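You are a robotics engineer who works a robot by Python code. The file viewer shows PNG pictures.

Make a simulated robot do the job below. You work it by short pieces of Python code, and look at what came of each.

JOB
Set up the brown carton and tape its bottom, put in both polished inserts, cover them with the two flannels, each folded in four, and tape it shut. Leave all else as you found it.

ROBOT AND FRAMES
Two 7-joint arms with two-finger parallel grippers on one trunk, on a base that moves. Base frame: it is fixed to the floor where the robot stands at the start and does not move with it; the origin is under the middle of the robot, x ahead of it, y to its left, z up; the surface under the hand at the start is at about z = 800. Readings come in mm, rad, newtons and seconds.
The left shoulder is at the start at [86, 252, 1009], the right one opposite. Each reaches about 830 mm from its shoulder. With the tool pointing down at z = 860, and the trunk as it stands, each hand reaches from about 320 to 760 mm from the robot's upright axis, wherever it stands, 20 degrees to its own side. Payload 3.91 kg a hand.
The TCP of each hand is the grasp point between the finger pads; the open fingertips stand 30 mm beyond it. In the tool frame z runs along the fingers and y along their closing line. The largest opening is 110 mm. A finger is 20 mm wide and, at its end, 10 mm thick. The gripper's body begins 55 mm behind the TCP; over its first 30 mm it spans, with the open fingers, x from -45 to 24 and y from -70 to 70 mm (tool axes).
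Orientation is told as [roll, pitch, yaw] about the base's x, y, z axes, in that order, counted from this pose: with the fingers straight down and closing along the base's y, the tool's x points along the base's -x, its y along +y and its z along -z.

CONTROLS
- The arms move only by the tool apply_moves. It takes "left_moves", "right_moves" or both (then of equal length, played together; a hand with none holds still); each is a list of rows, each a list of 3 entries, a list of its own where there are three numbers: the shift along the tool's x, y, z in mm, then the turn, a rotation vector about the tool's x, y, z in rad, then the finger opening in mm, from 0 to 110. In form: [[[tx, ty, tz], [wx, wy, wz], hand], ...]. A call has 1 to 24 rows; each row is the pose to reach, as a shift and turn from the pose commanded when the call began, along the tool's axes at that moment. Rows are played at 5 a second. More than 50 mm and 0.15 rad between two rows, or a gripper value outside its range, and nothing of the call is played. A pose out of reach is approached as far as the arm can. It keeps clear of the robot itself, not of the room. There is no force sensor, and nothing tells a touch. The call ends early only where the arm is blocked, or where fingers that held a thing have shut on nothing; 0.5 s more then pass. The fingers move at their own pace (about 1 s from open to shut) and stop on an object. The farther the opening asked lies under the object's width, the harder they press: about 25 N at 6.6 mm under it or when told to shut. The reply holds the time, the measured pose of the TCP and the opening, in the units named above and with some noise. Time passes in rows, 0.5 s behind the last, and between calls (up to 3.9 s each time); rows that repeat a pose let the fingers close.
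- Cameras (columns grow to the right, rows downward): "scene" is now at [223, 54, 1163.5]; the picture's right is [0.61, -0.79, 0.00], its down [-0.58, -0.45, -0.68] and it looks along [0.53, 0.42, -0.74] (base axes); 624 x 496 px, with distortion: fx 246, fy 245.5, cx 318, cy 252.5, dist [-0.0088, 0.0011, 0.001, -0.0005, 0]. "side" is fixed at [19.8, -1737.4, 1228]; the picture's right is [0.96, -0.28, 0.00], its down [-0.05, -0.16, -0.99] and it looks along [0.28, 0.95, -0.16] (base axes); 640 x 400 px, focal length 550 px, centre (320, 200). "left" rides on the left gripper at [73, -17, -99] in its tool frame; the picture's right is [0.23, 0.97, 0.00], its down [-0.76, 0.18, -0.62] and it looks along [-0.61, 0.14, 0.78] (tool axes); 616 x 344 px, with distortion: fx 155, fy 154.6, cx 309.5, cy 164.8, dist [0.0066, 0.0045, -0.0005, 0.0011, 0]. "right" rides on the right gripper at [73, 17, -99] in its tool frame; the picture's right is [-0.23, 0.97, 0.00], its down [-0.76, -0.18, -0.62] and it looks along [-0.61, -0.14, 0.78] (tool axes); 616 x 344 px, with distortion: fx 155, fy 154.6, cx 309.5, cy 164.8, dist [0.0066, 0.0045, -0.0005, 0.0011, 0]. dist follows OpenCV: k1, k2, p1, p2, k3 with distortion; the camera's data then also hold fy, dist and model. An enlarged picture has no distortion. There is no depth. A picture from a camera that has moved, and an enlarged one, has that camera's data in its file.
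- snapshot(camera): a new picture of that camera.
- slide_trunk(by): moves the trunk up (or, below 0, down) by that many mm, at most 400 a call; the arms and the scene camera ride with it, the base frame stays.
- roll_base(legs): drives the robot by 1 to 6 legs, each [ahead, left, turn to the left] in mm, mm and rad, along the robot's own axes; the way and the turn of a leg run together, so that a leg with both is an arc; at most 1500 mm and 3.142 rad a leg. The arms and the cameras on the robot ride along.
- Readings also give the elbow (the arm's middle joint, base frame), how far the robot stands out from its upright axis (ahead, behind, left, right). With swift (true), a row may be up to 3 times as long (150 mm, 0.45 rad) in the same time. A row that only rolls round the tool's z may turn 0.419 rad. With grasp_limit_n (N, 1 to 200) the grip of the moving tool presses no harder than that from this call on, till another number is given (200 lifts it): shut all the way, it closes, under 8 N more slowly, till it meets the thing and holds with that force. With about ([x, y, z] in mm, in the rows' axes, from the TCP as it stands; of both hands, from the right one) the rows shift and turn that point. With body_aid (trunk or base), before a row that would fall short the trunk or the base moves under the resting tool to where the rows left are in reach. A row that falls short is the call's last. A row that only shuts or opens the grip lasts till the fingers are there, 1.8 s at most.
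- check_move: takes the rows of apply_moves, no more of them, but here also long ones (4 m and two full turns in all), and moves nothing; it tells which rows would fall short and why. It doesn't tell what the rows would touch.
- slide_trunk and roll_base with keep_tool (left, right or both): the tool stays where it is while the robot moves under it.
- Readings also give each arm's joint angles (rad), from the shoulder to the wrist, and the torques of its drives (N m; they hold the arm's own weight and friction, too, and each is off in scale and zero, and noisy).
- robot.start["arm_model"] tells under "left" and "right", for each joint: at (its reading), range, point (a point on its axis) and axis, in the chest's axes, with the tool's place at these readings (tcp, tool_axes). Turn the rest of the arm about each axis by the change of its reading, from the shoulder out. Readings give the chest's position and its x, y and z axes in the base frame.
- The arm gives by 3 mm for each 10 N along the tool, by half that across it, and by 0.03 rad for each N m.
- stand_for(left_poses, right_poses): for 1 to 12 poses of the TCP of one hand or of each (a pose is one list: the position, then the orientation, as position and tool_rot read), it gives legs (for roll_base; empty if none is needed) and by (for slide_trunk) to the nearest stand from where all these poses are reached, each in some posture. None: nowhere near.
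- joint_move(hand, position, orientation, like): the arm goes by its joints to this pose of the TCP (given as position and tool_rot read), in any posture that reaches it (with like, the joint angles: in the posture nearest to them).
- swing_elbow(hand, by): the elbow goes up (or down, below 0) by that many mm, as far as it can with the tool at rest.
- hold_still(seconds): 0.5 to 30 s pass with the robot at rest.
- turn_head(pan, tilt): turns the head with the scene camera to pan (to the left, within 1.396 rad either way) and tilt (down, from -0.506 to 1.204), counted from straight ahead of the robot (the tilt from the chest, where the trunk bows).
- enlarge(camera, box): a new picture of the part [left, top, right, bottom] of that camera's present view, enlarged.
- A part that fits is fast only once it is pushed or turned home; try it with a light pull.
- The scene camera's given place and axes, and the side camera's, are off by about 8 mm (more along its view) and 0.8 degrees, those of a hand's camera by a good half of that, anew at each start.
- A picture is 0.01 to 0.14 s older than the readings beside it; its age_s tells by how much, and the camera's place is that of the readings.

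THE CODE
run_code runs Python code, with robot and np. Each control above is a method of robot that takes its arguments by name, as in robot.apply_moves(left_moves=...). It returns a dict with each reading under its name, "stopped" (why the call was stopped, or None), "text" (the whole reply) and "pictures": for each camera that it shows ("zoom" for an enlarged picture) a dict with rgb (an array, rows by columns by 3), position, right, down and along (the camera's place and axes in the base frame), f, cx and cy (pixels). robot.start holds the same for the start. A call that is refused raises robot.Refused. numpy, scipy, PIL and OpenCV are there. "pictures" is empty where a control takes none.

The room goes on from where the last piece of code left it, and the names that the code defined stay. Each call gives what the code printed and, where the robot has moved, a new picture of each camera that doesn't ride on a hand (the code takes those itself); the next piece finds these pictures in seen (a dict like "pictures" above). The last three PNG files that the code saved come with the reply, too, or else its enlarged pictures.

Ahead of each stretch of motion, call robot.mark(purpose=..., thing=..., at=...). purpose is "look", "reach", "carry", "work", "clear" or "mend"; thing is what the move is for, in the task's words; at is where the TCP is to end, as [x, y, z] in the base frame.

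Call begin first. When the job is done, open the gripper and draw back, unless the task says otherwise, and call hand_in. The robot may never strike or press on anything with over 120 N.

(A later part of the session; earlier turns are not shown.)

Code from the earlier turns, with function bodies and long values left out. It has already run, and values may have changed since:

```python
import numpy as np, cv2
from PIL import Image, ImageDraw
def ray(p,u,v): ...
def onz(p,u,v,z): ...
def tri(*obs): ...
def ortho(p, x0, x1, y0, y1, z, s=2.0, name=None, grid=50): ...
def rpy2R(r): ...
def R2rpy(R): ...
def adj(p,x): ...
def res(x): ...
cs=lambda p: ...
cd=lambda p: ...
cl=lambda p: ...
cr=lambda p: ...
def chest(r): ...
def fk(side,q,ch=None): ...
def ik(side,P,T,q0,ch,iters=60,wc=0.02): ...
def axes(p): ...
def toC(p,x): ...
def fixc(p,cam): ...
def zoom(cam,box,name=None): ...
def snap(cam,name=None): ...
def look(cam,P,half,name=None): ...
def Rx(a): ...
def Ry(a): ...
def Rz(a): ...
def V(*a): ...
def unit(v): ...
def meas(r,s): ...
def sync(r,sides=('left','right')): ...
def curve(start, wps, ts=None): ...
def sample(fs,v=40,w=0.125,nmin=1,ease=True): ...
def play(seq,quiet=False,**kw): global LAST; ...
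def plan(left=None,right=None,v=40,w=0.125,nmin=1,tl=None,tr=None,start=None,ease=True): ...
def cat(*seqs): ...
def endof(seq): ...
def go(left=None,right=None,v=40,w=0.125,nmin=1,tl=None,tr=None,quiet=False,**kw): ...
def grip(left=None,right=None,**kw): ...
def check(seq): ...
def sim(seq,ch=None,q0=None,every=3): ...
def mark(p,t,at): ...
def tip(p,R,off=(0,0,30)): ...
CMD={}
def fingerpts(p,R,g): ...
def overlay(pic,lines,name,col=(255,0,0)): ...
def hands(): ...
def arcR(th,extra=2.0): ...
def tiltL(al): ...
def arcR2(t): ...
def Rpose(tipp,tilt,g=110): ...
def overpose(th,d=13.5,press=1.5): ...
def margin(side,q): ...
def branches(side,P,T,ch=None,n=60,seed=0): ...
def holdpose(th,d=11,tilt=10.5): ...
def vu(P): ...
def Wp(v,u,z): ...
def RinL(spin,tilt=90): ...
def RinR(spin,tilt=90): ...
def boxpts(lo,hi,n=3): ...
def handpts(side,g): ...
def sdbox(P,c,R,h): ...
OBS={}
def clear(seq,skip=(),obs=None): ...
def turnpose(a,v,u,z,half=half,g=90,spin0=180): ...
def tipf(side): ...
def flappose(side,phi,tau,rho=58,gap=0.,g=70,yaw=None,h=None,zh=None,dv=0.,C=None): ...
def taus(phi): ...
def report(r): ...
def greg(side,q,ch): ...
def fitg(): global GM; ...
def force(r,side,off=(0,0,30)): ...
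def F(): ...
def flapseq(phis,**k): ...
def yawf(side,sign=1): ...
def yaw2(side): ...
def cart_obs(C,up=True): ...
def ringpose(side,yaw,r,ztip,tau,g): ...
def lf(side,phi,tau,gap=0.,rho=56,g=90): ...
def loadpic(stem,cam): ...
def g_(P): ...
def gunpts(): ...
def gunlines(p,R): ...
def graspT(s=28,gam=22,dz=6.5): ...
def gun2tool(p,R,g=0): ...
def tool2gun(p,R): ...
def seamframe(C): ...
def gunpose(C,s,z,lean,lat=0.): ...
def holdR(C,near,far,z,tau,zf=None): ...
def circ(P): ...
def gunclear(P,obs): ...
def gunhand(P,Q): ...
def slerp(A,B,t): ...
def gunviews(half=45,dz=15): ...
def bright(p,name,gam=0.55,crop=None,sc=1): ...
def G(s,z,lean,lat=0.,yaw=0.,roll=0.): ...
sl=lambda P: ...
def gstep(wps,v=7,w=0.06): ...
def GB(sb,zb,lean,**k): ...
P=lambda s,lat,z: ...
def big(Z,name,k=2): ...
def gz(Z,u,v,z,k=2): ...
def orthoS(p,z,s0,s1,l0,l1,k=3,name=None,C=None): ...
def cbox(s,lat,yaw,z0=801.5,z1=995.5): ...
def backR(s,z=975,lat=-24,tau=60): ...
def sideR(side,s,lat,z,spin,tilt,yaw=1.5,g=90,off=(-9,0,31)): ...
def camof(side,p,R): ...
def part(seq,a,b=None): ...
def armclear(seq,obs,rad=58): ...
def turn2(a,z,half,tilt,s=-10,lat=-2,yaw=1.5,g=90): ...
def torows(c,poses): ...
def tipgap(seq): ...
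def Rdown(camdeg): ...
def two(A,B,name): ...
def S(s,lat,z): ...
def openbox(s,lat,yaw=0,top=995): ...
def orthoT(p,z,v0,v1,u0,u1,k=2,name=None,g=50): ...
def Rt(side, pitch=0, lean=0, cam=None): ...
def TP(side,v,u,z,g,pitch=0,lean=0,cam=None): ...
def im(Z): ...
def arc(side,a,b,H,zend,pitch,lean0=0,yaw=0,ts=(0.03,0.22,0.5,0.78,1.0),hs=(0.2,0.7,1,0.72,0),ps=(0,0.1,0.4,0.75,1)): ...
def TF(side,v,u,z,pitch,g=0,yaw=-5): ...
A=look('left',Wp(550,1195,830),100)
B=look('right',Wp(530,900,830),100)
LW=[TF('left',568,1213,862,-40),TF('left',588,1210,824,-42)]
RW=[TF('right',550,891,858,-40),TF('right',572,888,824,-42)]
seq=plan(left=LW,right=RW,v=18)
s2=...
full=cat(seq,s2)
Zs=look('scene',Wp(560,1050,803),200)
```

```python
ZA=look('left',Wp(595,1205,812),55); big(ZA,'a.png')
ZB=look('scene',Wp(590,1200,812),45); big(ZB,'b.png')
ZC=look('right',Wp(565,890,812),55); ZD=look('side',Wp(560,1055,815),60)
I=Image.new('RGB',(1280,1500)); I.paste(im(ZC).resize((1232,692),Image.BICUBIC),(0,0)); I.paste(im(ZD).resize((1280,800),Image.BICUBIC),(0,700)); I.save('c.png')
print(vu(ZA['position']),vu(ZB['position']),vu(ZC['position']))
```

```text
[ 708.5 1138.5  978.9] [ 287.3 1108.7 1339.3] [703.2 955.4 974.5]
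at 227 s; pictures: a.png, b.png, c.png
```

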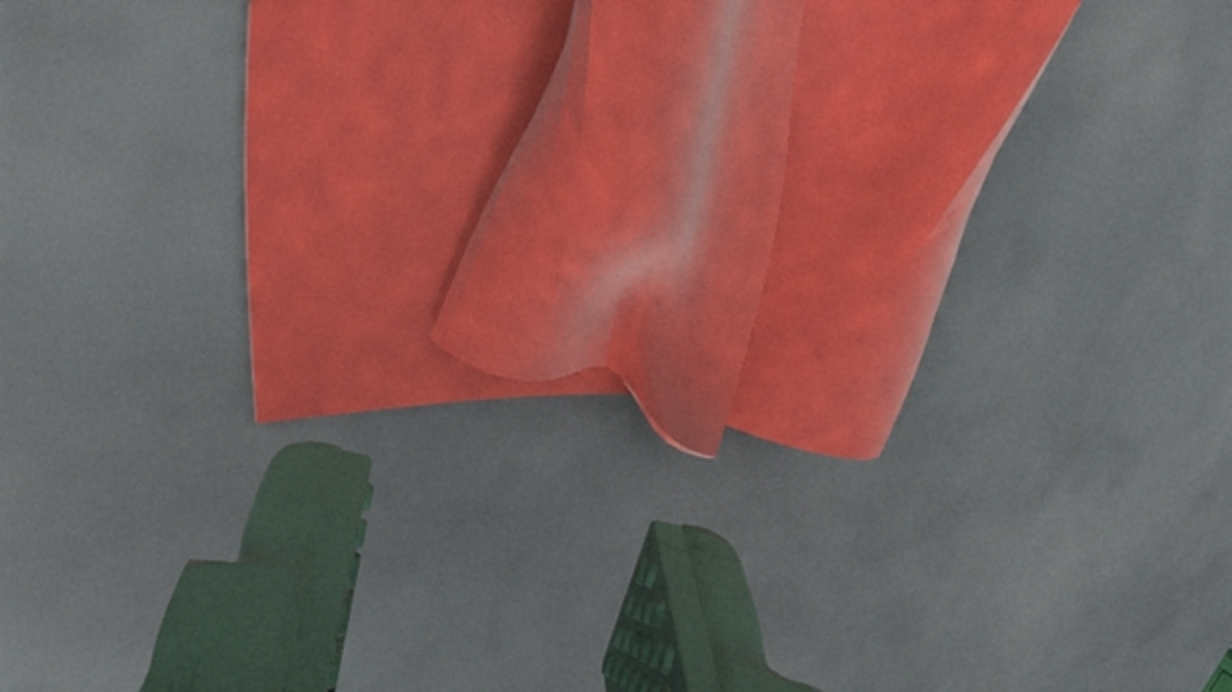

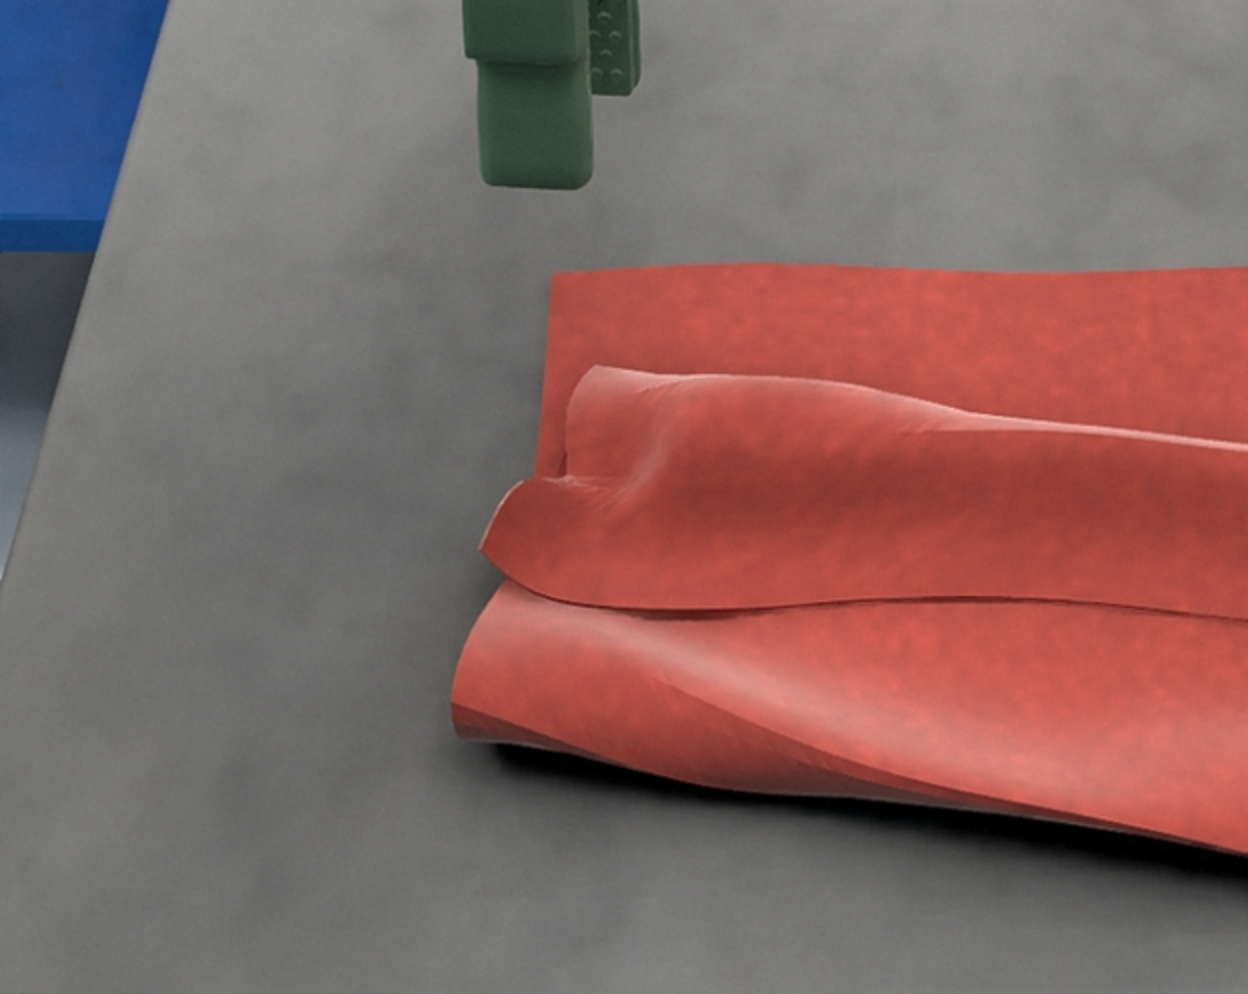

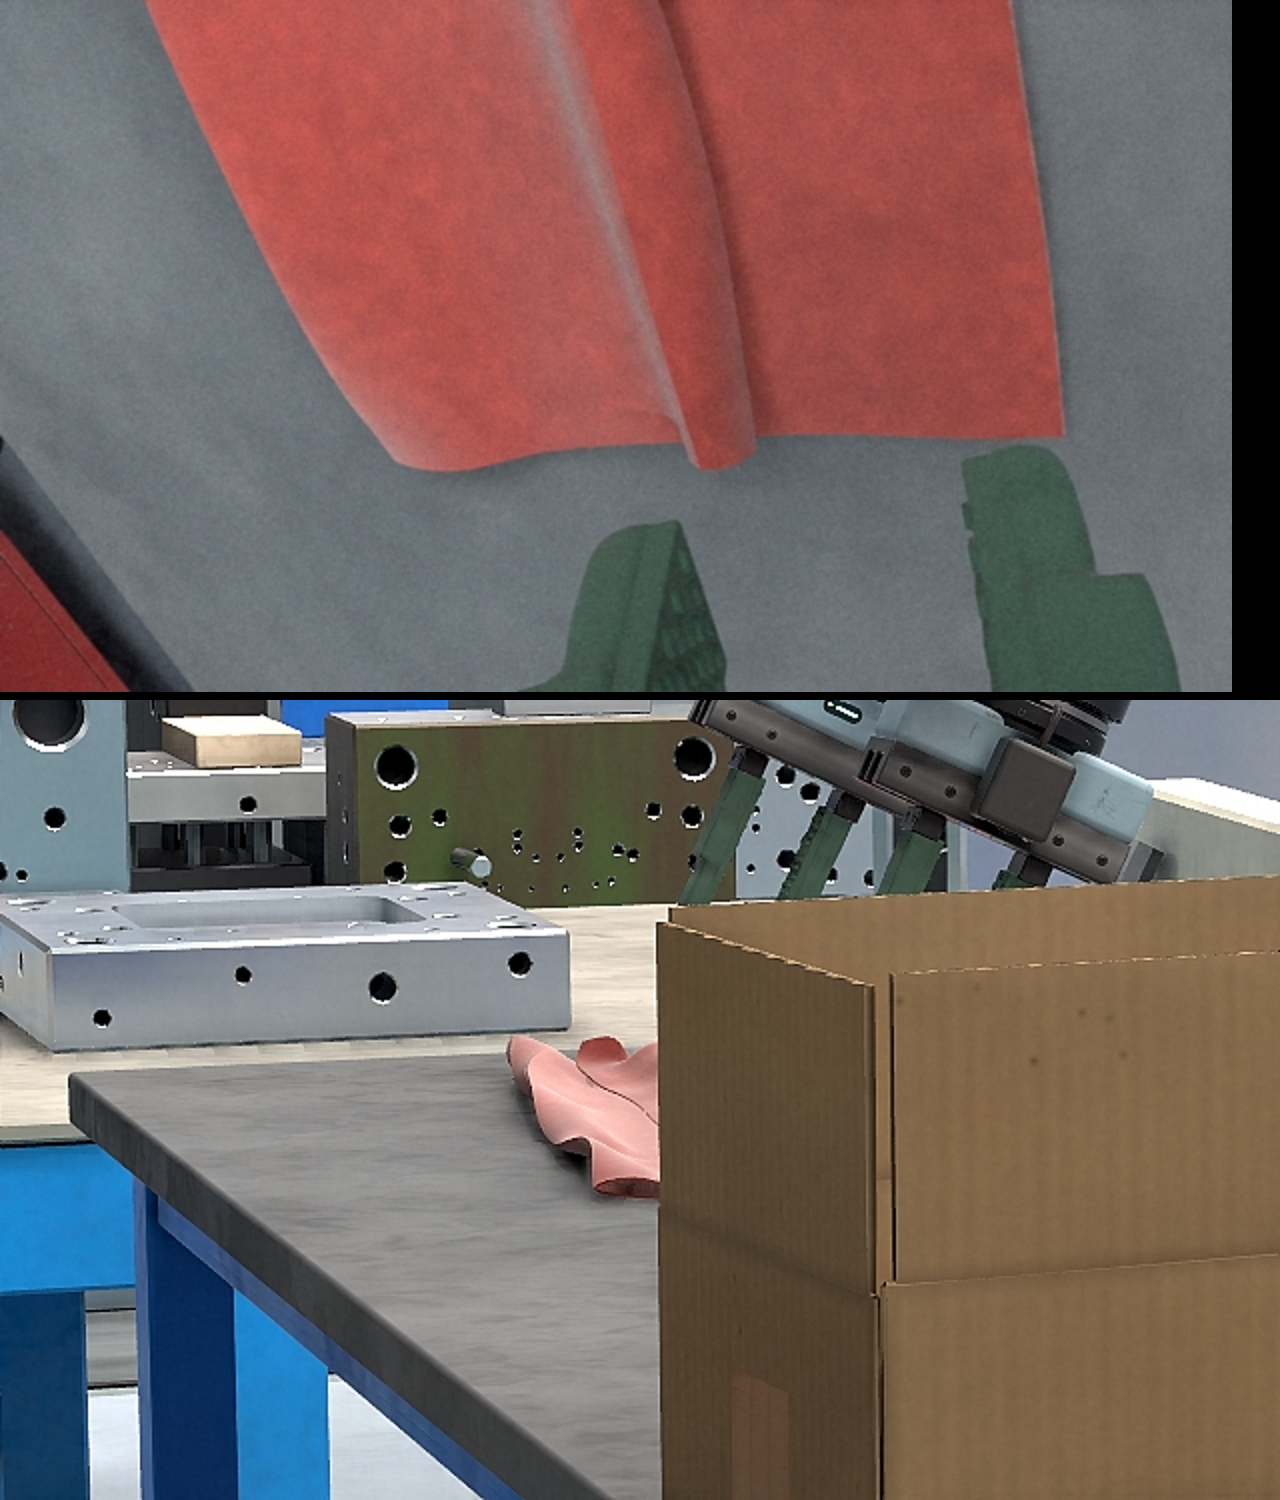

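```python
ra=onz(ZA,257/2,421/2,803); rb=onz(ZB,552/2,274/2,803); print(vu(ra),vu(rb))
ZB2=dict(ZB); ZB2['position']=np.array(ZB['position'])+(ra-rb)
for nm,a,b in [('corner',(716,457),(481,548)),('kink top',(640,405),(523,481)),('crest end',(432,338),(598,366)),('valley',(600,367),(566,470)),('fold end',(878,458),(453,705))]:
    X,res=tri((ZA,a[0]/2,a[1]/2),(ZB2,b[0]/2,b[1]/2)); print(nm,vu(X),res)
# hem edge: match scene edge points with the edge line in the left picture
edgeA=np.array([(716,457),(735,390),(755,320),(775,240),(790,130),(801,10)])/2
for b in [(505,580),(550,600),(640,610),(740,608),(860,600)]:
    best=None
    for i in range(len(edgeA)-1):
        for t in np.linspace(0,1,20):
            a=edgeA[i]*(1-t)+edgeA[i+1]*t; X,res=tri((ZA,*a),(ZB2,b[0]/2,b[1]/2))
            o_,d_=ray(ZA,*a); dd=np.linalg.norm(np.cross(X-o_,d_))
            if best is None or dd<best[0]: best=(dd,X)
    print(b,vu(best[1]),round(best[0],2))
```

```text
[ 651.8 1218.9  803. ] [ 650.3 1225.5  803. ]
corner [ 576.9 1220.5  819.8] [0.1, 0.1]
kink top [ 592.7 1213.6  817. ] [1.5, 1.5]
crest end [ 626.2 1205.1  806.8] [0.3, 0.3]
valley [ 598.6 1207.8  812.1] [0.1, 0.1]
fold end [ 543.2 1220.6  822.8] [0.3, 0.3]
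(505, 580) [ 572.8 1216.   814.9] 0.09
(550, 600) [ 570.3 1207.5  811.8] 0.15
(640, 610) [ 569.1 1189.9  809.9] 0.01
(740, 608) [ 570.8 1170.6  807.6] 0.11
(860, 600) [ 573.6 1152.   806.3] 4.6
at 227 s; pictures: none, as the robot has not moved
```

```python
W1=TF('left',590,1212,845,-5,34,yaw=0); W2=TF('left',583,1212,826,0,34,yaw=0); W3=TF('left',583,1212,809.5,0,34,yaw=0)
mark('mend','pink flannel: take the hem by its left corner',W3[0])
seq=plan(left=[W1,W2,W3],v=20,w=0.13)
r=play(seq,quiet=True)
A=look('left',Wp(583,1210,812),45)
r=play({'left':[[W3[0],W3[1],0]]},grasp_limit_n=7)
B=look('left',Wp(583,1210,812),45); two(im(A),im(B),'a.png')
big(look('scene',Wp(590,1200,812),45),'b.png')
```

```text
rows 1
left at [ 461.  1264.   842.1] gap 2.2 dev [-0.9  0.9  0.1] rotdev [ 0.1 -1.  -1.5] q [2.17, 0.38, -2.17, 1.73, -1.49, 1.02, -0.29]
right at [550.3 942.8 895.9] gap 29.5 dev [-0.1  0.6  0.4] rotdev [-1.2  3.1  2.1] q [2.07, 0.46, -2.0, 1.17, -1.09, 1.59, -0.87]
at 231 s; pictures: scene, side, a.png, b.png
```

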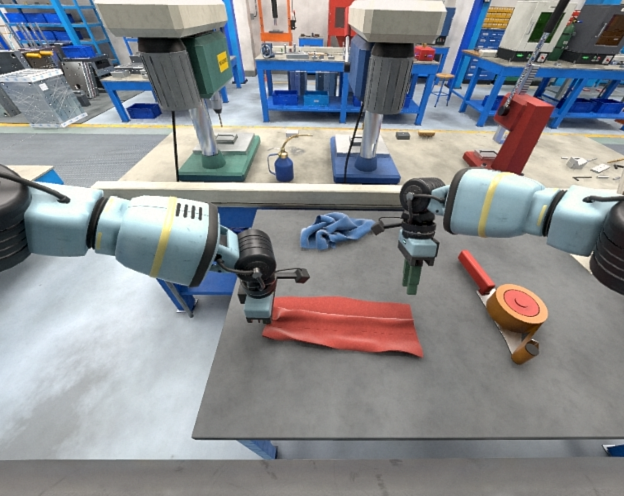

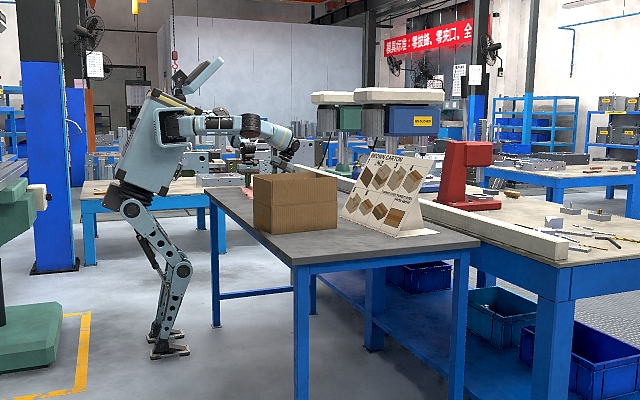

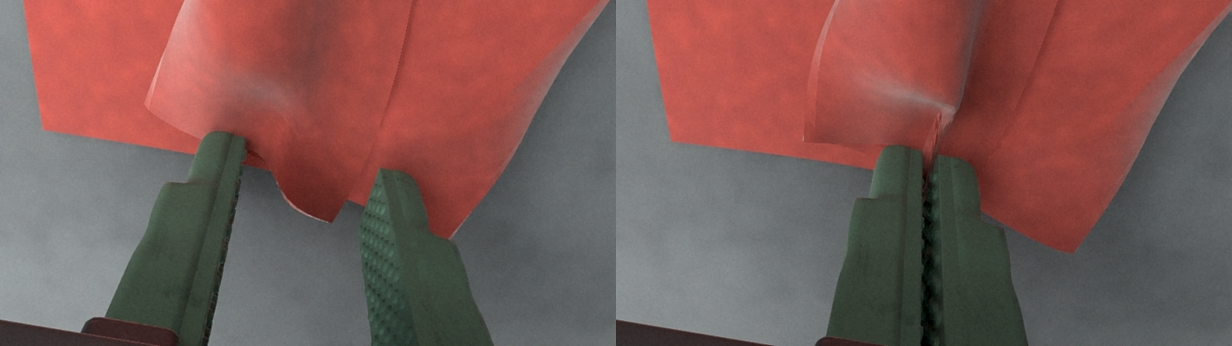

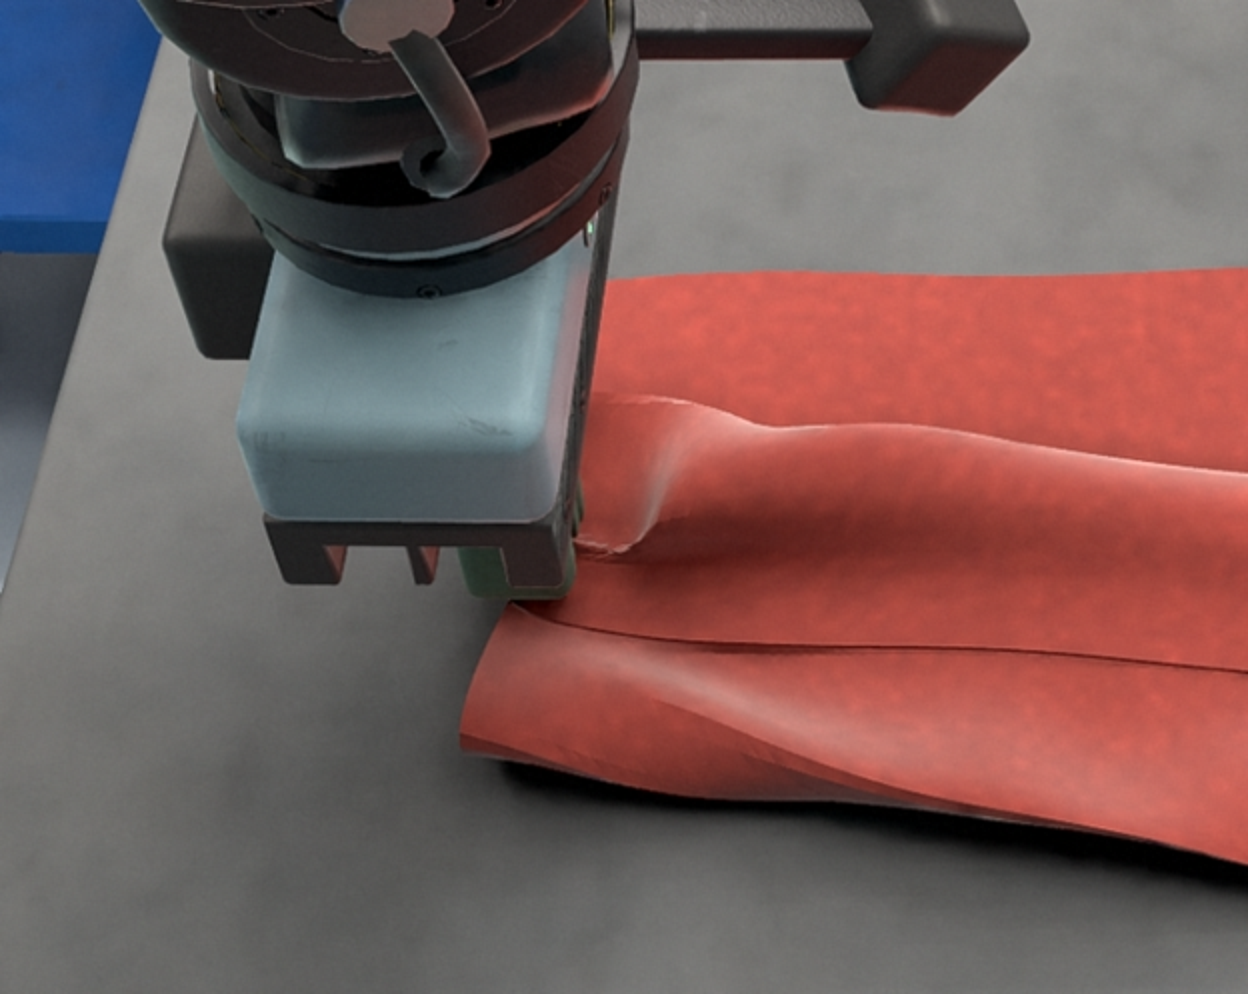

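```python
W1=TF('left',592,1210,845,-15,0,yaw=-3); W2=TF('left',612,1205,885,-42,0,yaw=-5)
mark('mend','pink flannel: unroll the hem',W2[0])
r=go(left=[W1,W2],v=18,w=0.13)
big(look('scene',Wp(570,1055,830),170),'a.png')
A=look('left',Wp(590,1195,850),100); B=look('right',Wp(560,900,812),100); two(im(A),im(B),'c.png')
```

```text
rows 7
left at [ 512.5 1262.1  908.7] gap 2.5 dev [-0.6  1.  -0.5] rotdev [-2.8  3.8  3.2] q [1.95, 0.04, -1.97, 0.64, -0.88, 1.92, -1.08]
right at [550.3 942.9 896.1] gap 29.5 dev [-0.1  0.7  0.6] rotdev [-1.2  3.1  2.1] q [2.07, 0.46, -2.0, 1.17, -1.09, 1.59, -0.87]
at 233 s; pictures: scene, side, a.png, c.png
```

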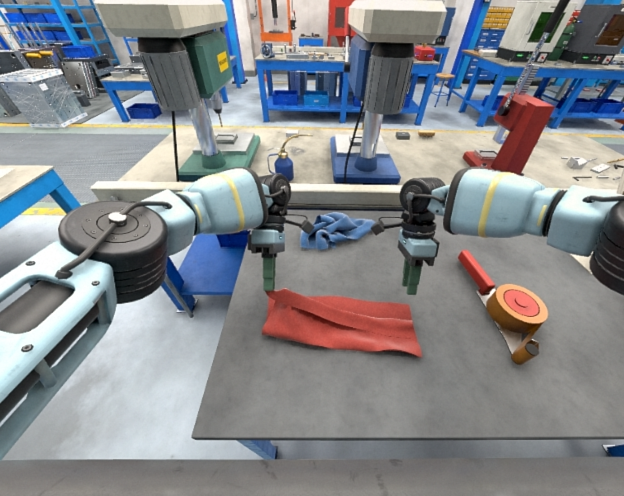

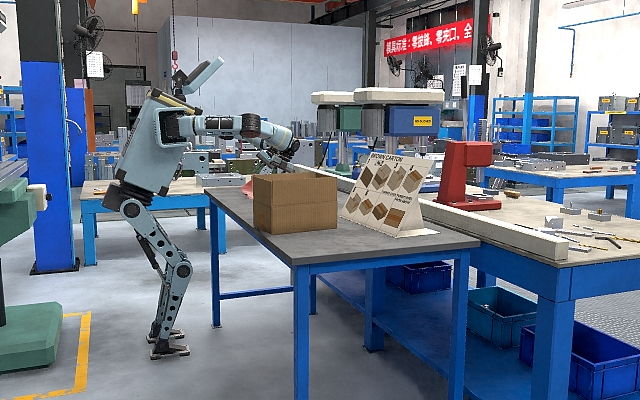

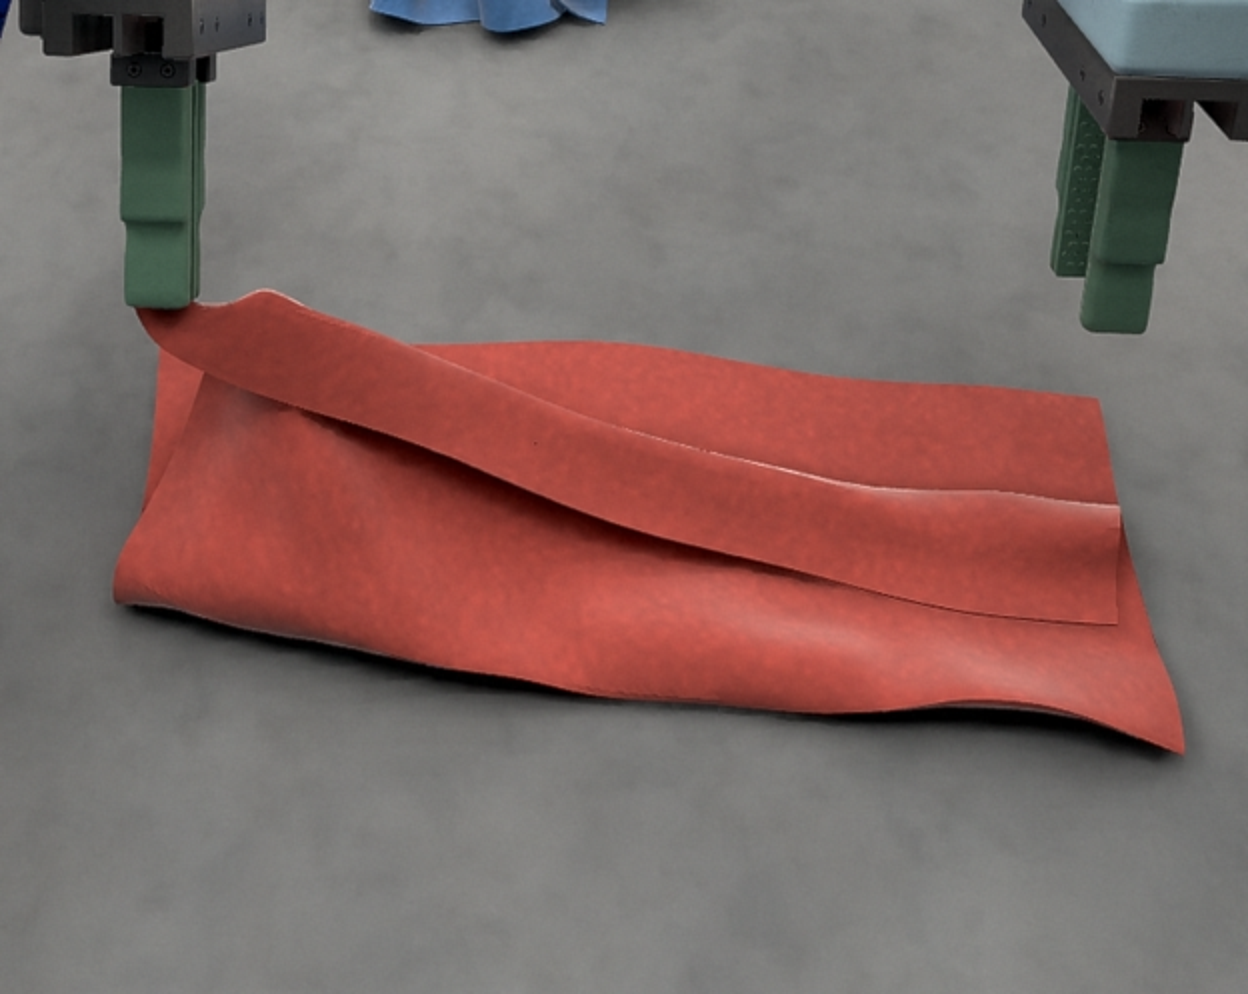

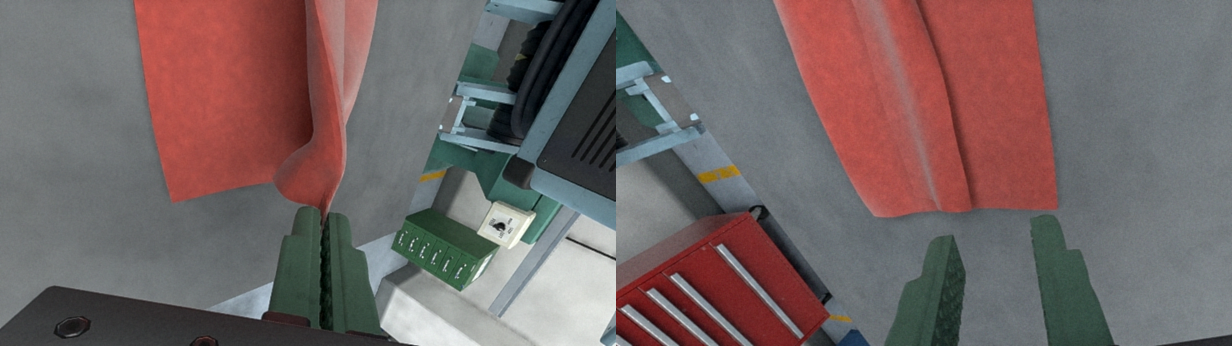

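```python
W=TF('right',565,897,832,4,24,yaw=-3)
mark('mend','pink flannel: take the hem by its right corner',TF('right',565,897,803,4,24)[0])
r=go(right=[W],v=25,w=0.13)
ZC=look('right',Wp(562,895,808),50); big(ZC,'a.png')
B=orthoT(ZC,806,500,640,840,960,6,g=10,name='b.png')
ZB=look('scene',Wp(560,900,812),50); big(ZB,'c.png')
```

```text
rows 5
left at [ 512.8 1262.1  908.9] gap 2.5 dev [-0.3  1.  -0.3] rotdev [-0.7  1.8  3.3] q [1.95, 0.04, -1.97, 0.64, -0.88, 1.92, -1.08]
right at [472.1 947.8 864.7] gap 23.5 dev [-0.4  0.2  0.3] rotdev [-0.8  3.7 -0.7] q [2.19, 0.73, -2.13, 1.97, -1.68, 1.1, -0.27]
at 234 s; pictures: scene, side, a.png, b.png, c.png
```

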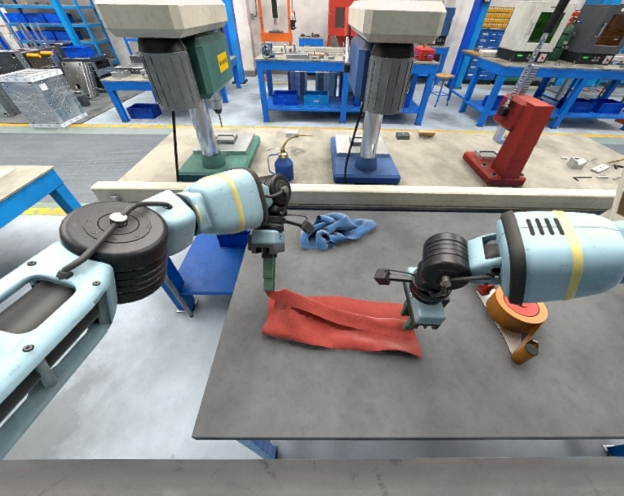

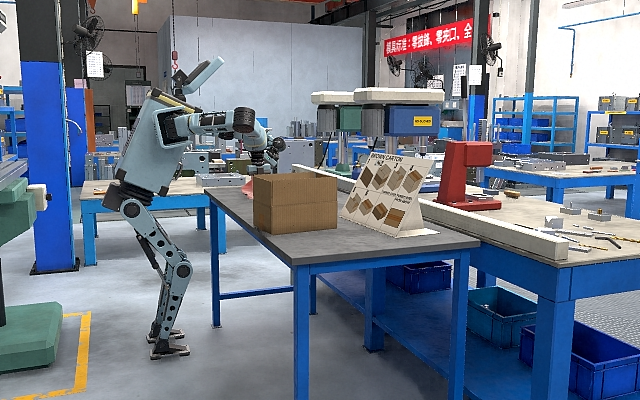

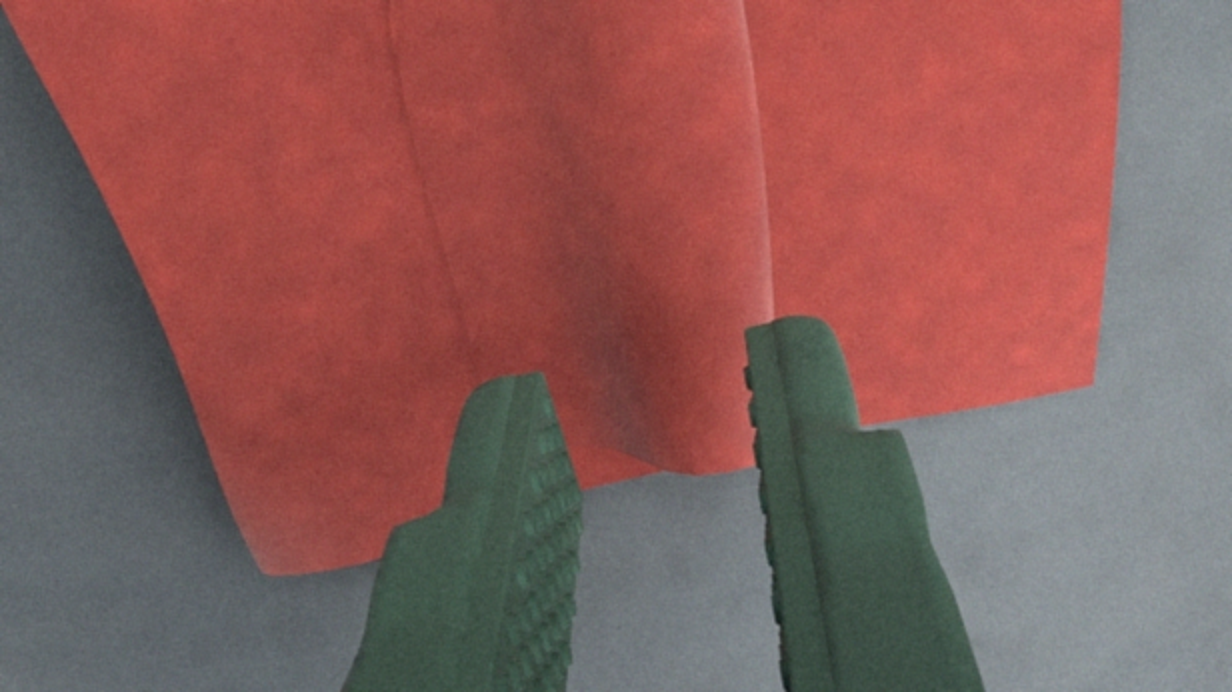

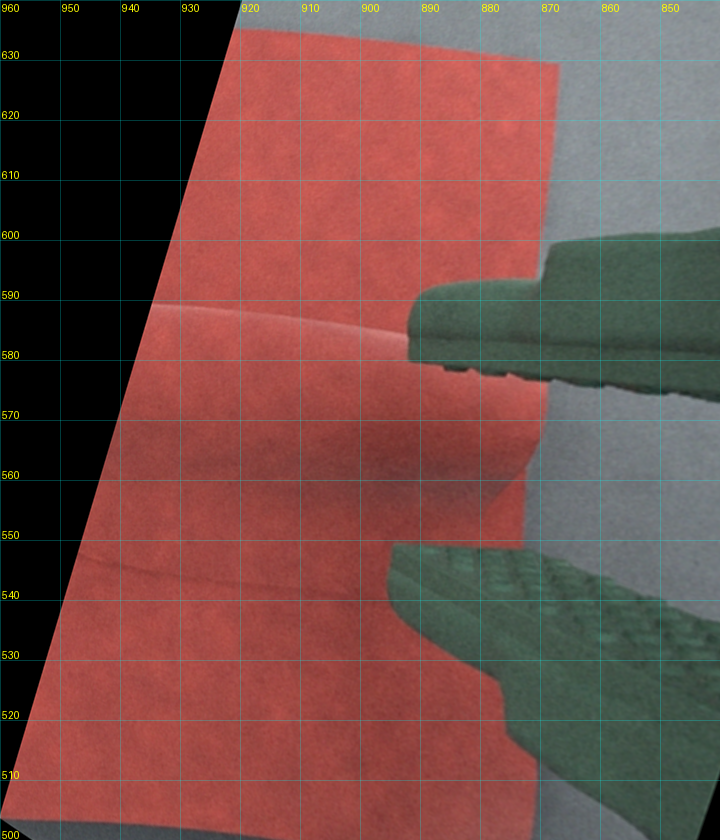

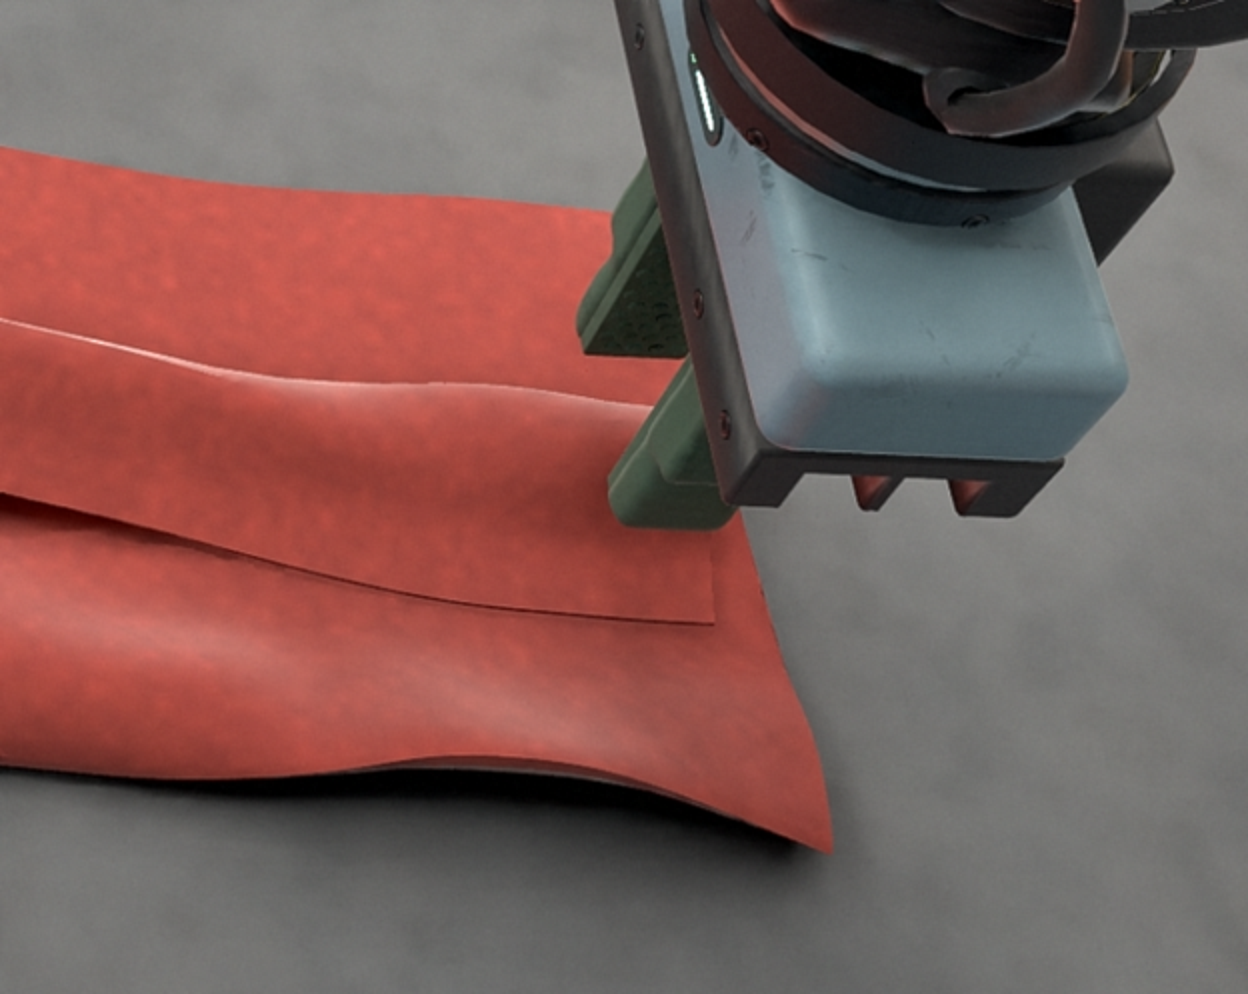

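```python
def TFr(v,z,g): return TF('right',v,892,z,5,g,yaw=-3)
s1=plan(right=[TFr(551,815,24),TFr(550,803.6,24)],v=9)
r=play(s1,quiet=True); F(); print(meas(r,'right')[0]-CMD['right'][0])
A=look('right',Wp(552,892,806),40)
r=play({'right':[TFr(547,803.4,18),TFr(544,803.2,12),TFr(541,803,6),TFr(539.5,802.9,0),TFr(539.5,802.9,0),TFr(539.5,802.9,0)]},grasp_limit_n=7)
B=look('right',Wp(545,892,806),40); two(im(A),im(B),'a.png')
ZB=look('scene',Wp(560,910,812),60); big(ZB,'c.png')
```

```text
F ('left', array([-0.1,  0.9, -1.3])) ('right', array([ 0.8, -0.8,  2.2]))
[-0.4 -0.2  0.3]
rows 6
left at [ 512.8 1262.   909.1] gap 2.5 dev [-0.3  0.9 -0.1] rotdev [-0.6 -0.2  4.4] q [1.95, 0.04, -1.97, 0.64, -0.88, 1.92, -1.08]
right at [446.5 940.3 835.6] gap 0.0 dev [-0.6  0.2  0.3] rotdev [-1.4 -3.9 -0.8] q [2.13, 0.76, -2.16, 2.05, -1.83, 1.06, -0.17]
at 237 s; pictures: scene, side, a.png, c.png
```

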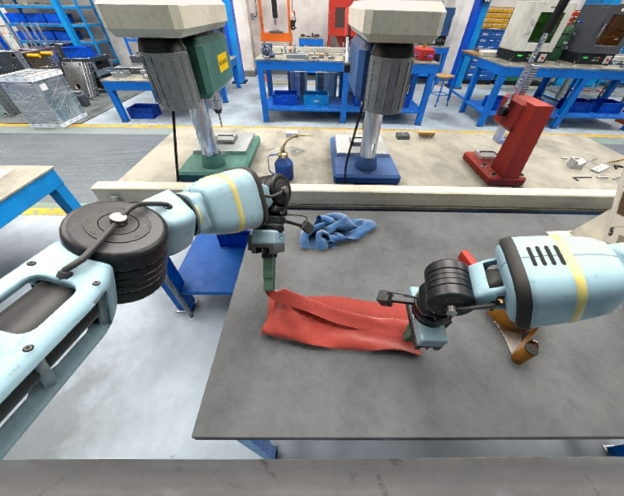

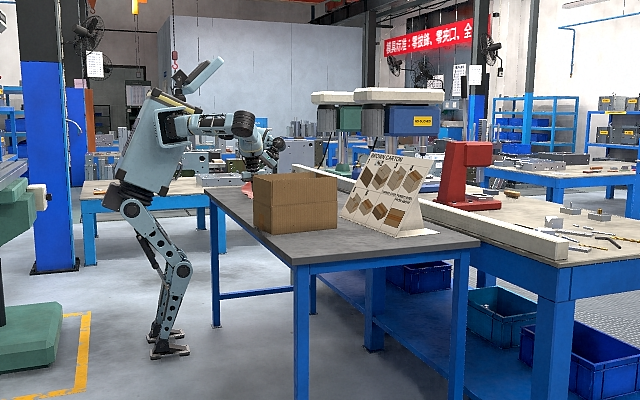

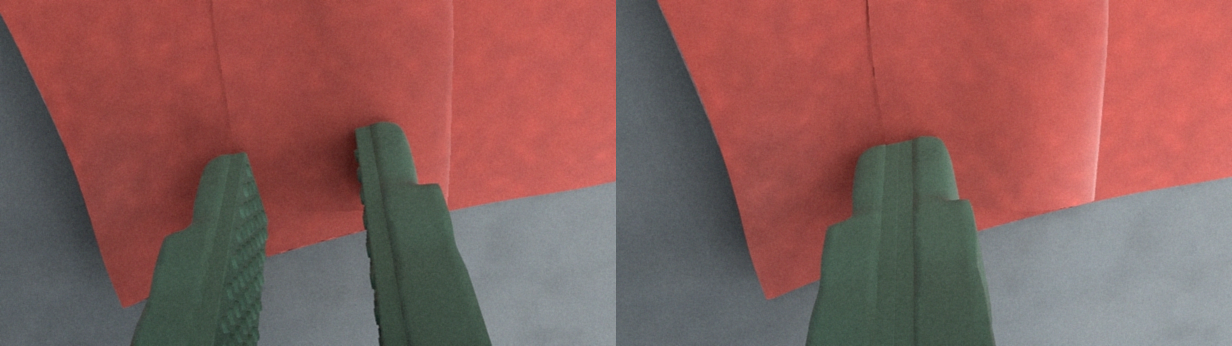

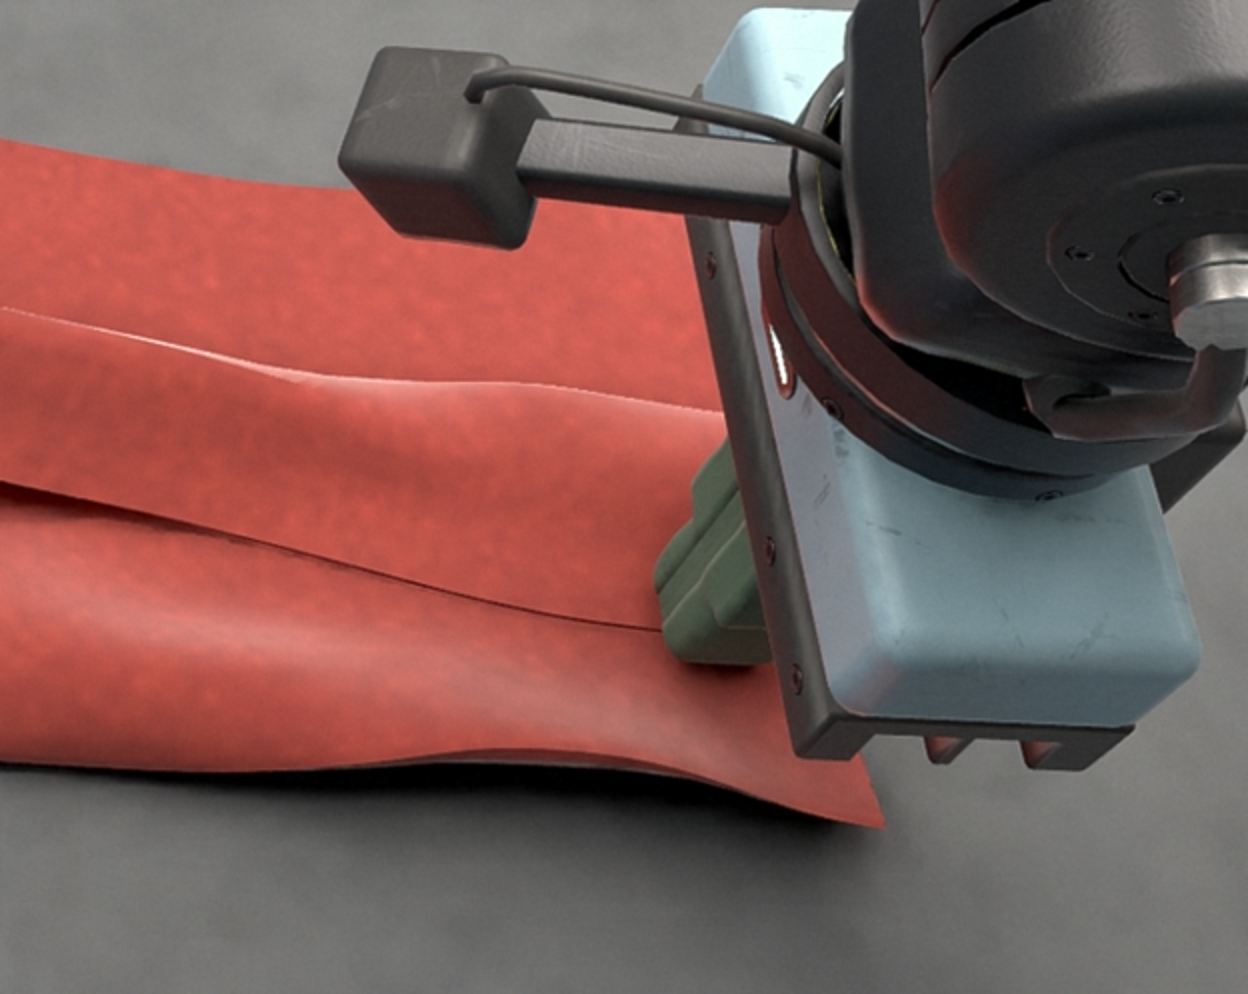

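```python
def TFr(v,z,g): return TF('right',v,892,z,1,g,yaw=-3)
r=play({'right':[TFr(541,808,0),TFr(550,809,26),TFr(551,808,26),TFr(551,803,26),TFr(551,799.6,26)]},quiet=True); F(); print(meas(r,'right')[0]-CMD['right'][0])
A=look('right',Wp(552,892,806),40); big(A,'a.png')
```

```text
F ('left', array([ 0.3,  1.1, -1.1])) ('right', array([-0.4, -1.1,  6.6]))
[-0.2  0.3  2.8]
at 238 s; pictures: scene, side, a.png
```

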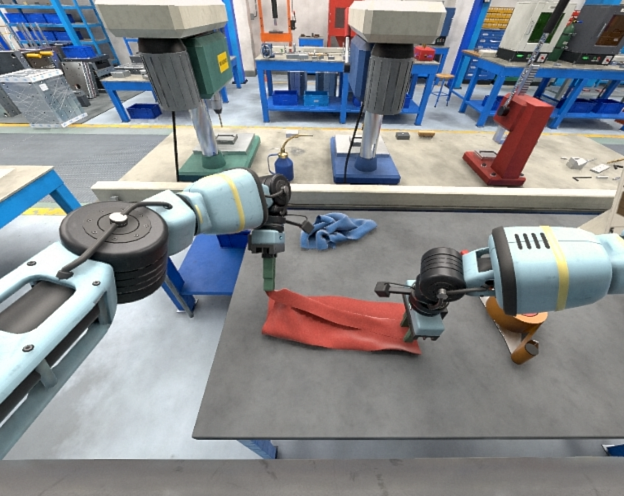

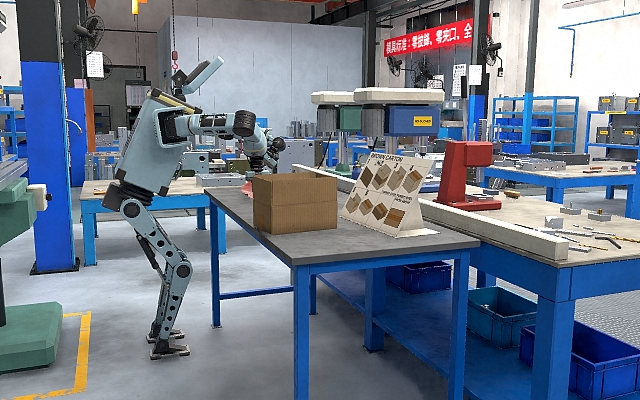

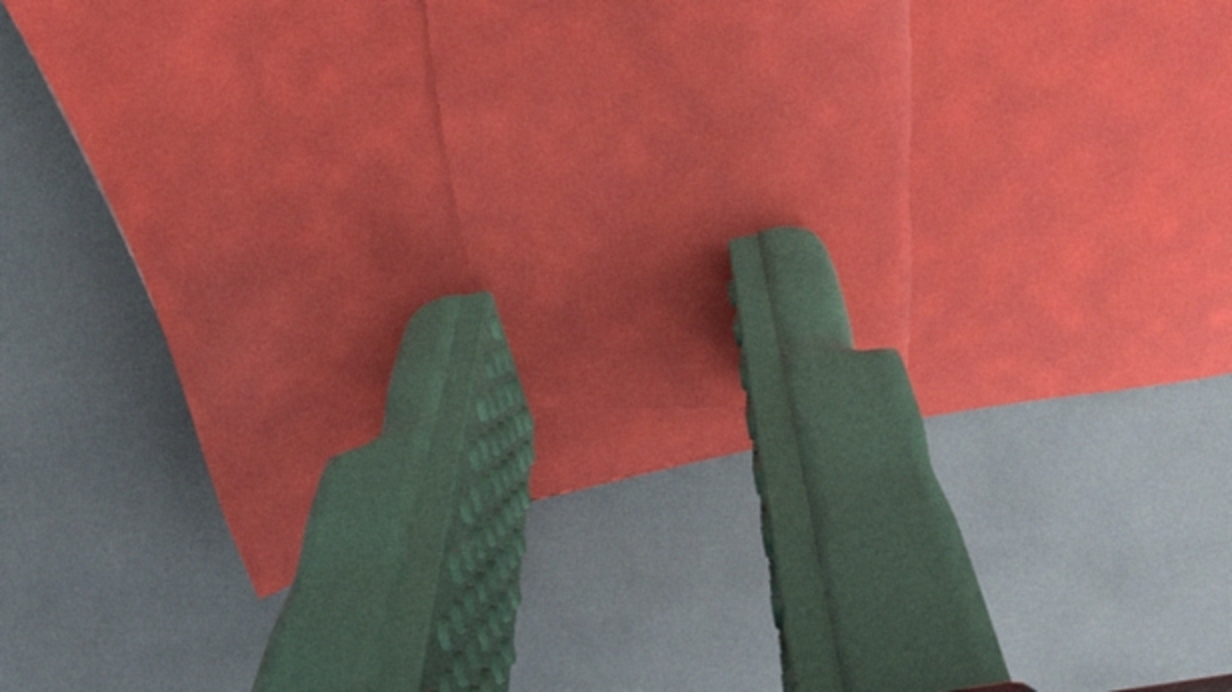

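```python
z_=800.8
r=play({'right':[TFr(548,z_,20),TFr(545,z_,14),TFr(542,z_,8),TFr(539.5,z_,0),TFr(539.5,z_,0),TFr(539.5,z_,0)]},grasp_limit_n=7); F()
B=look('right',Wp(545,892,806),40); big(B,'a.png')
ZB=look('scene',Wp(560,910,812),60); big(ZB,'c.png')
```

```text
rows 6
left at [ 512.4 1262.1  909.3] gap 2.5 dev [-0.7  1.   0.1] rotdev [-0.6 -0.2  4.4] q [1.95, 0.04, -1.97, 0.64, -0.88, 1.92, -1.08]
right at [449.2 940.8 835. ] gap 0.0 dev [-0.1  0.5  1.7] rotdev [-0.8 -1.6  3.4] q [2.14, 0.74, -2.16, 1.99, -1.71, 1.07, -0.26]
F ('left', array([ 0. ,  1.1, -1.1])) ('right', array([ 1.6, -0.5,  2.6]))
at 240 s; pictures: scene, side, a.png, c.png
```

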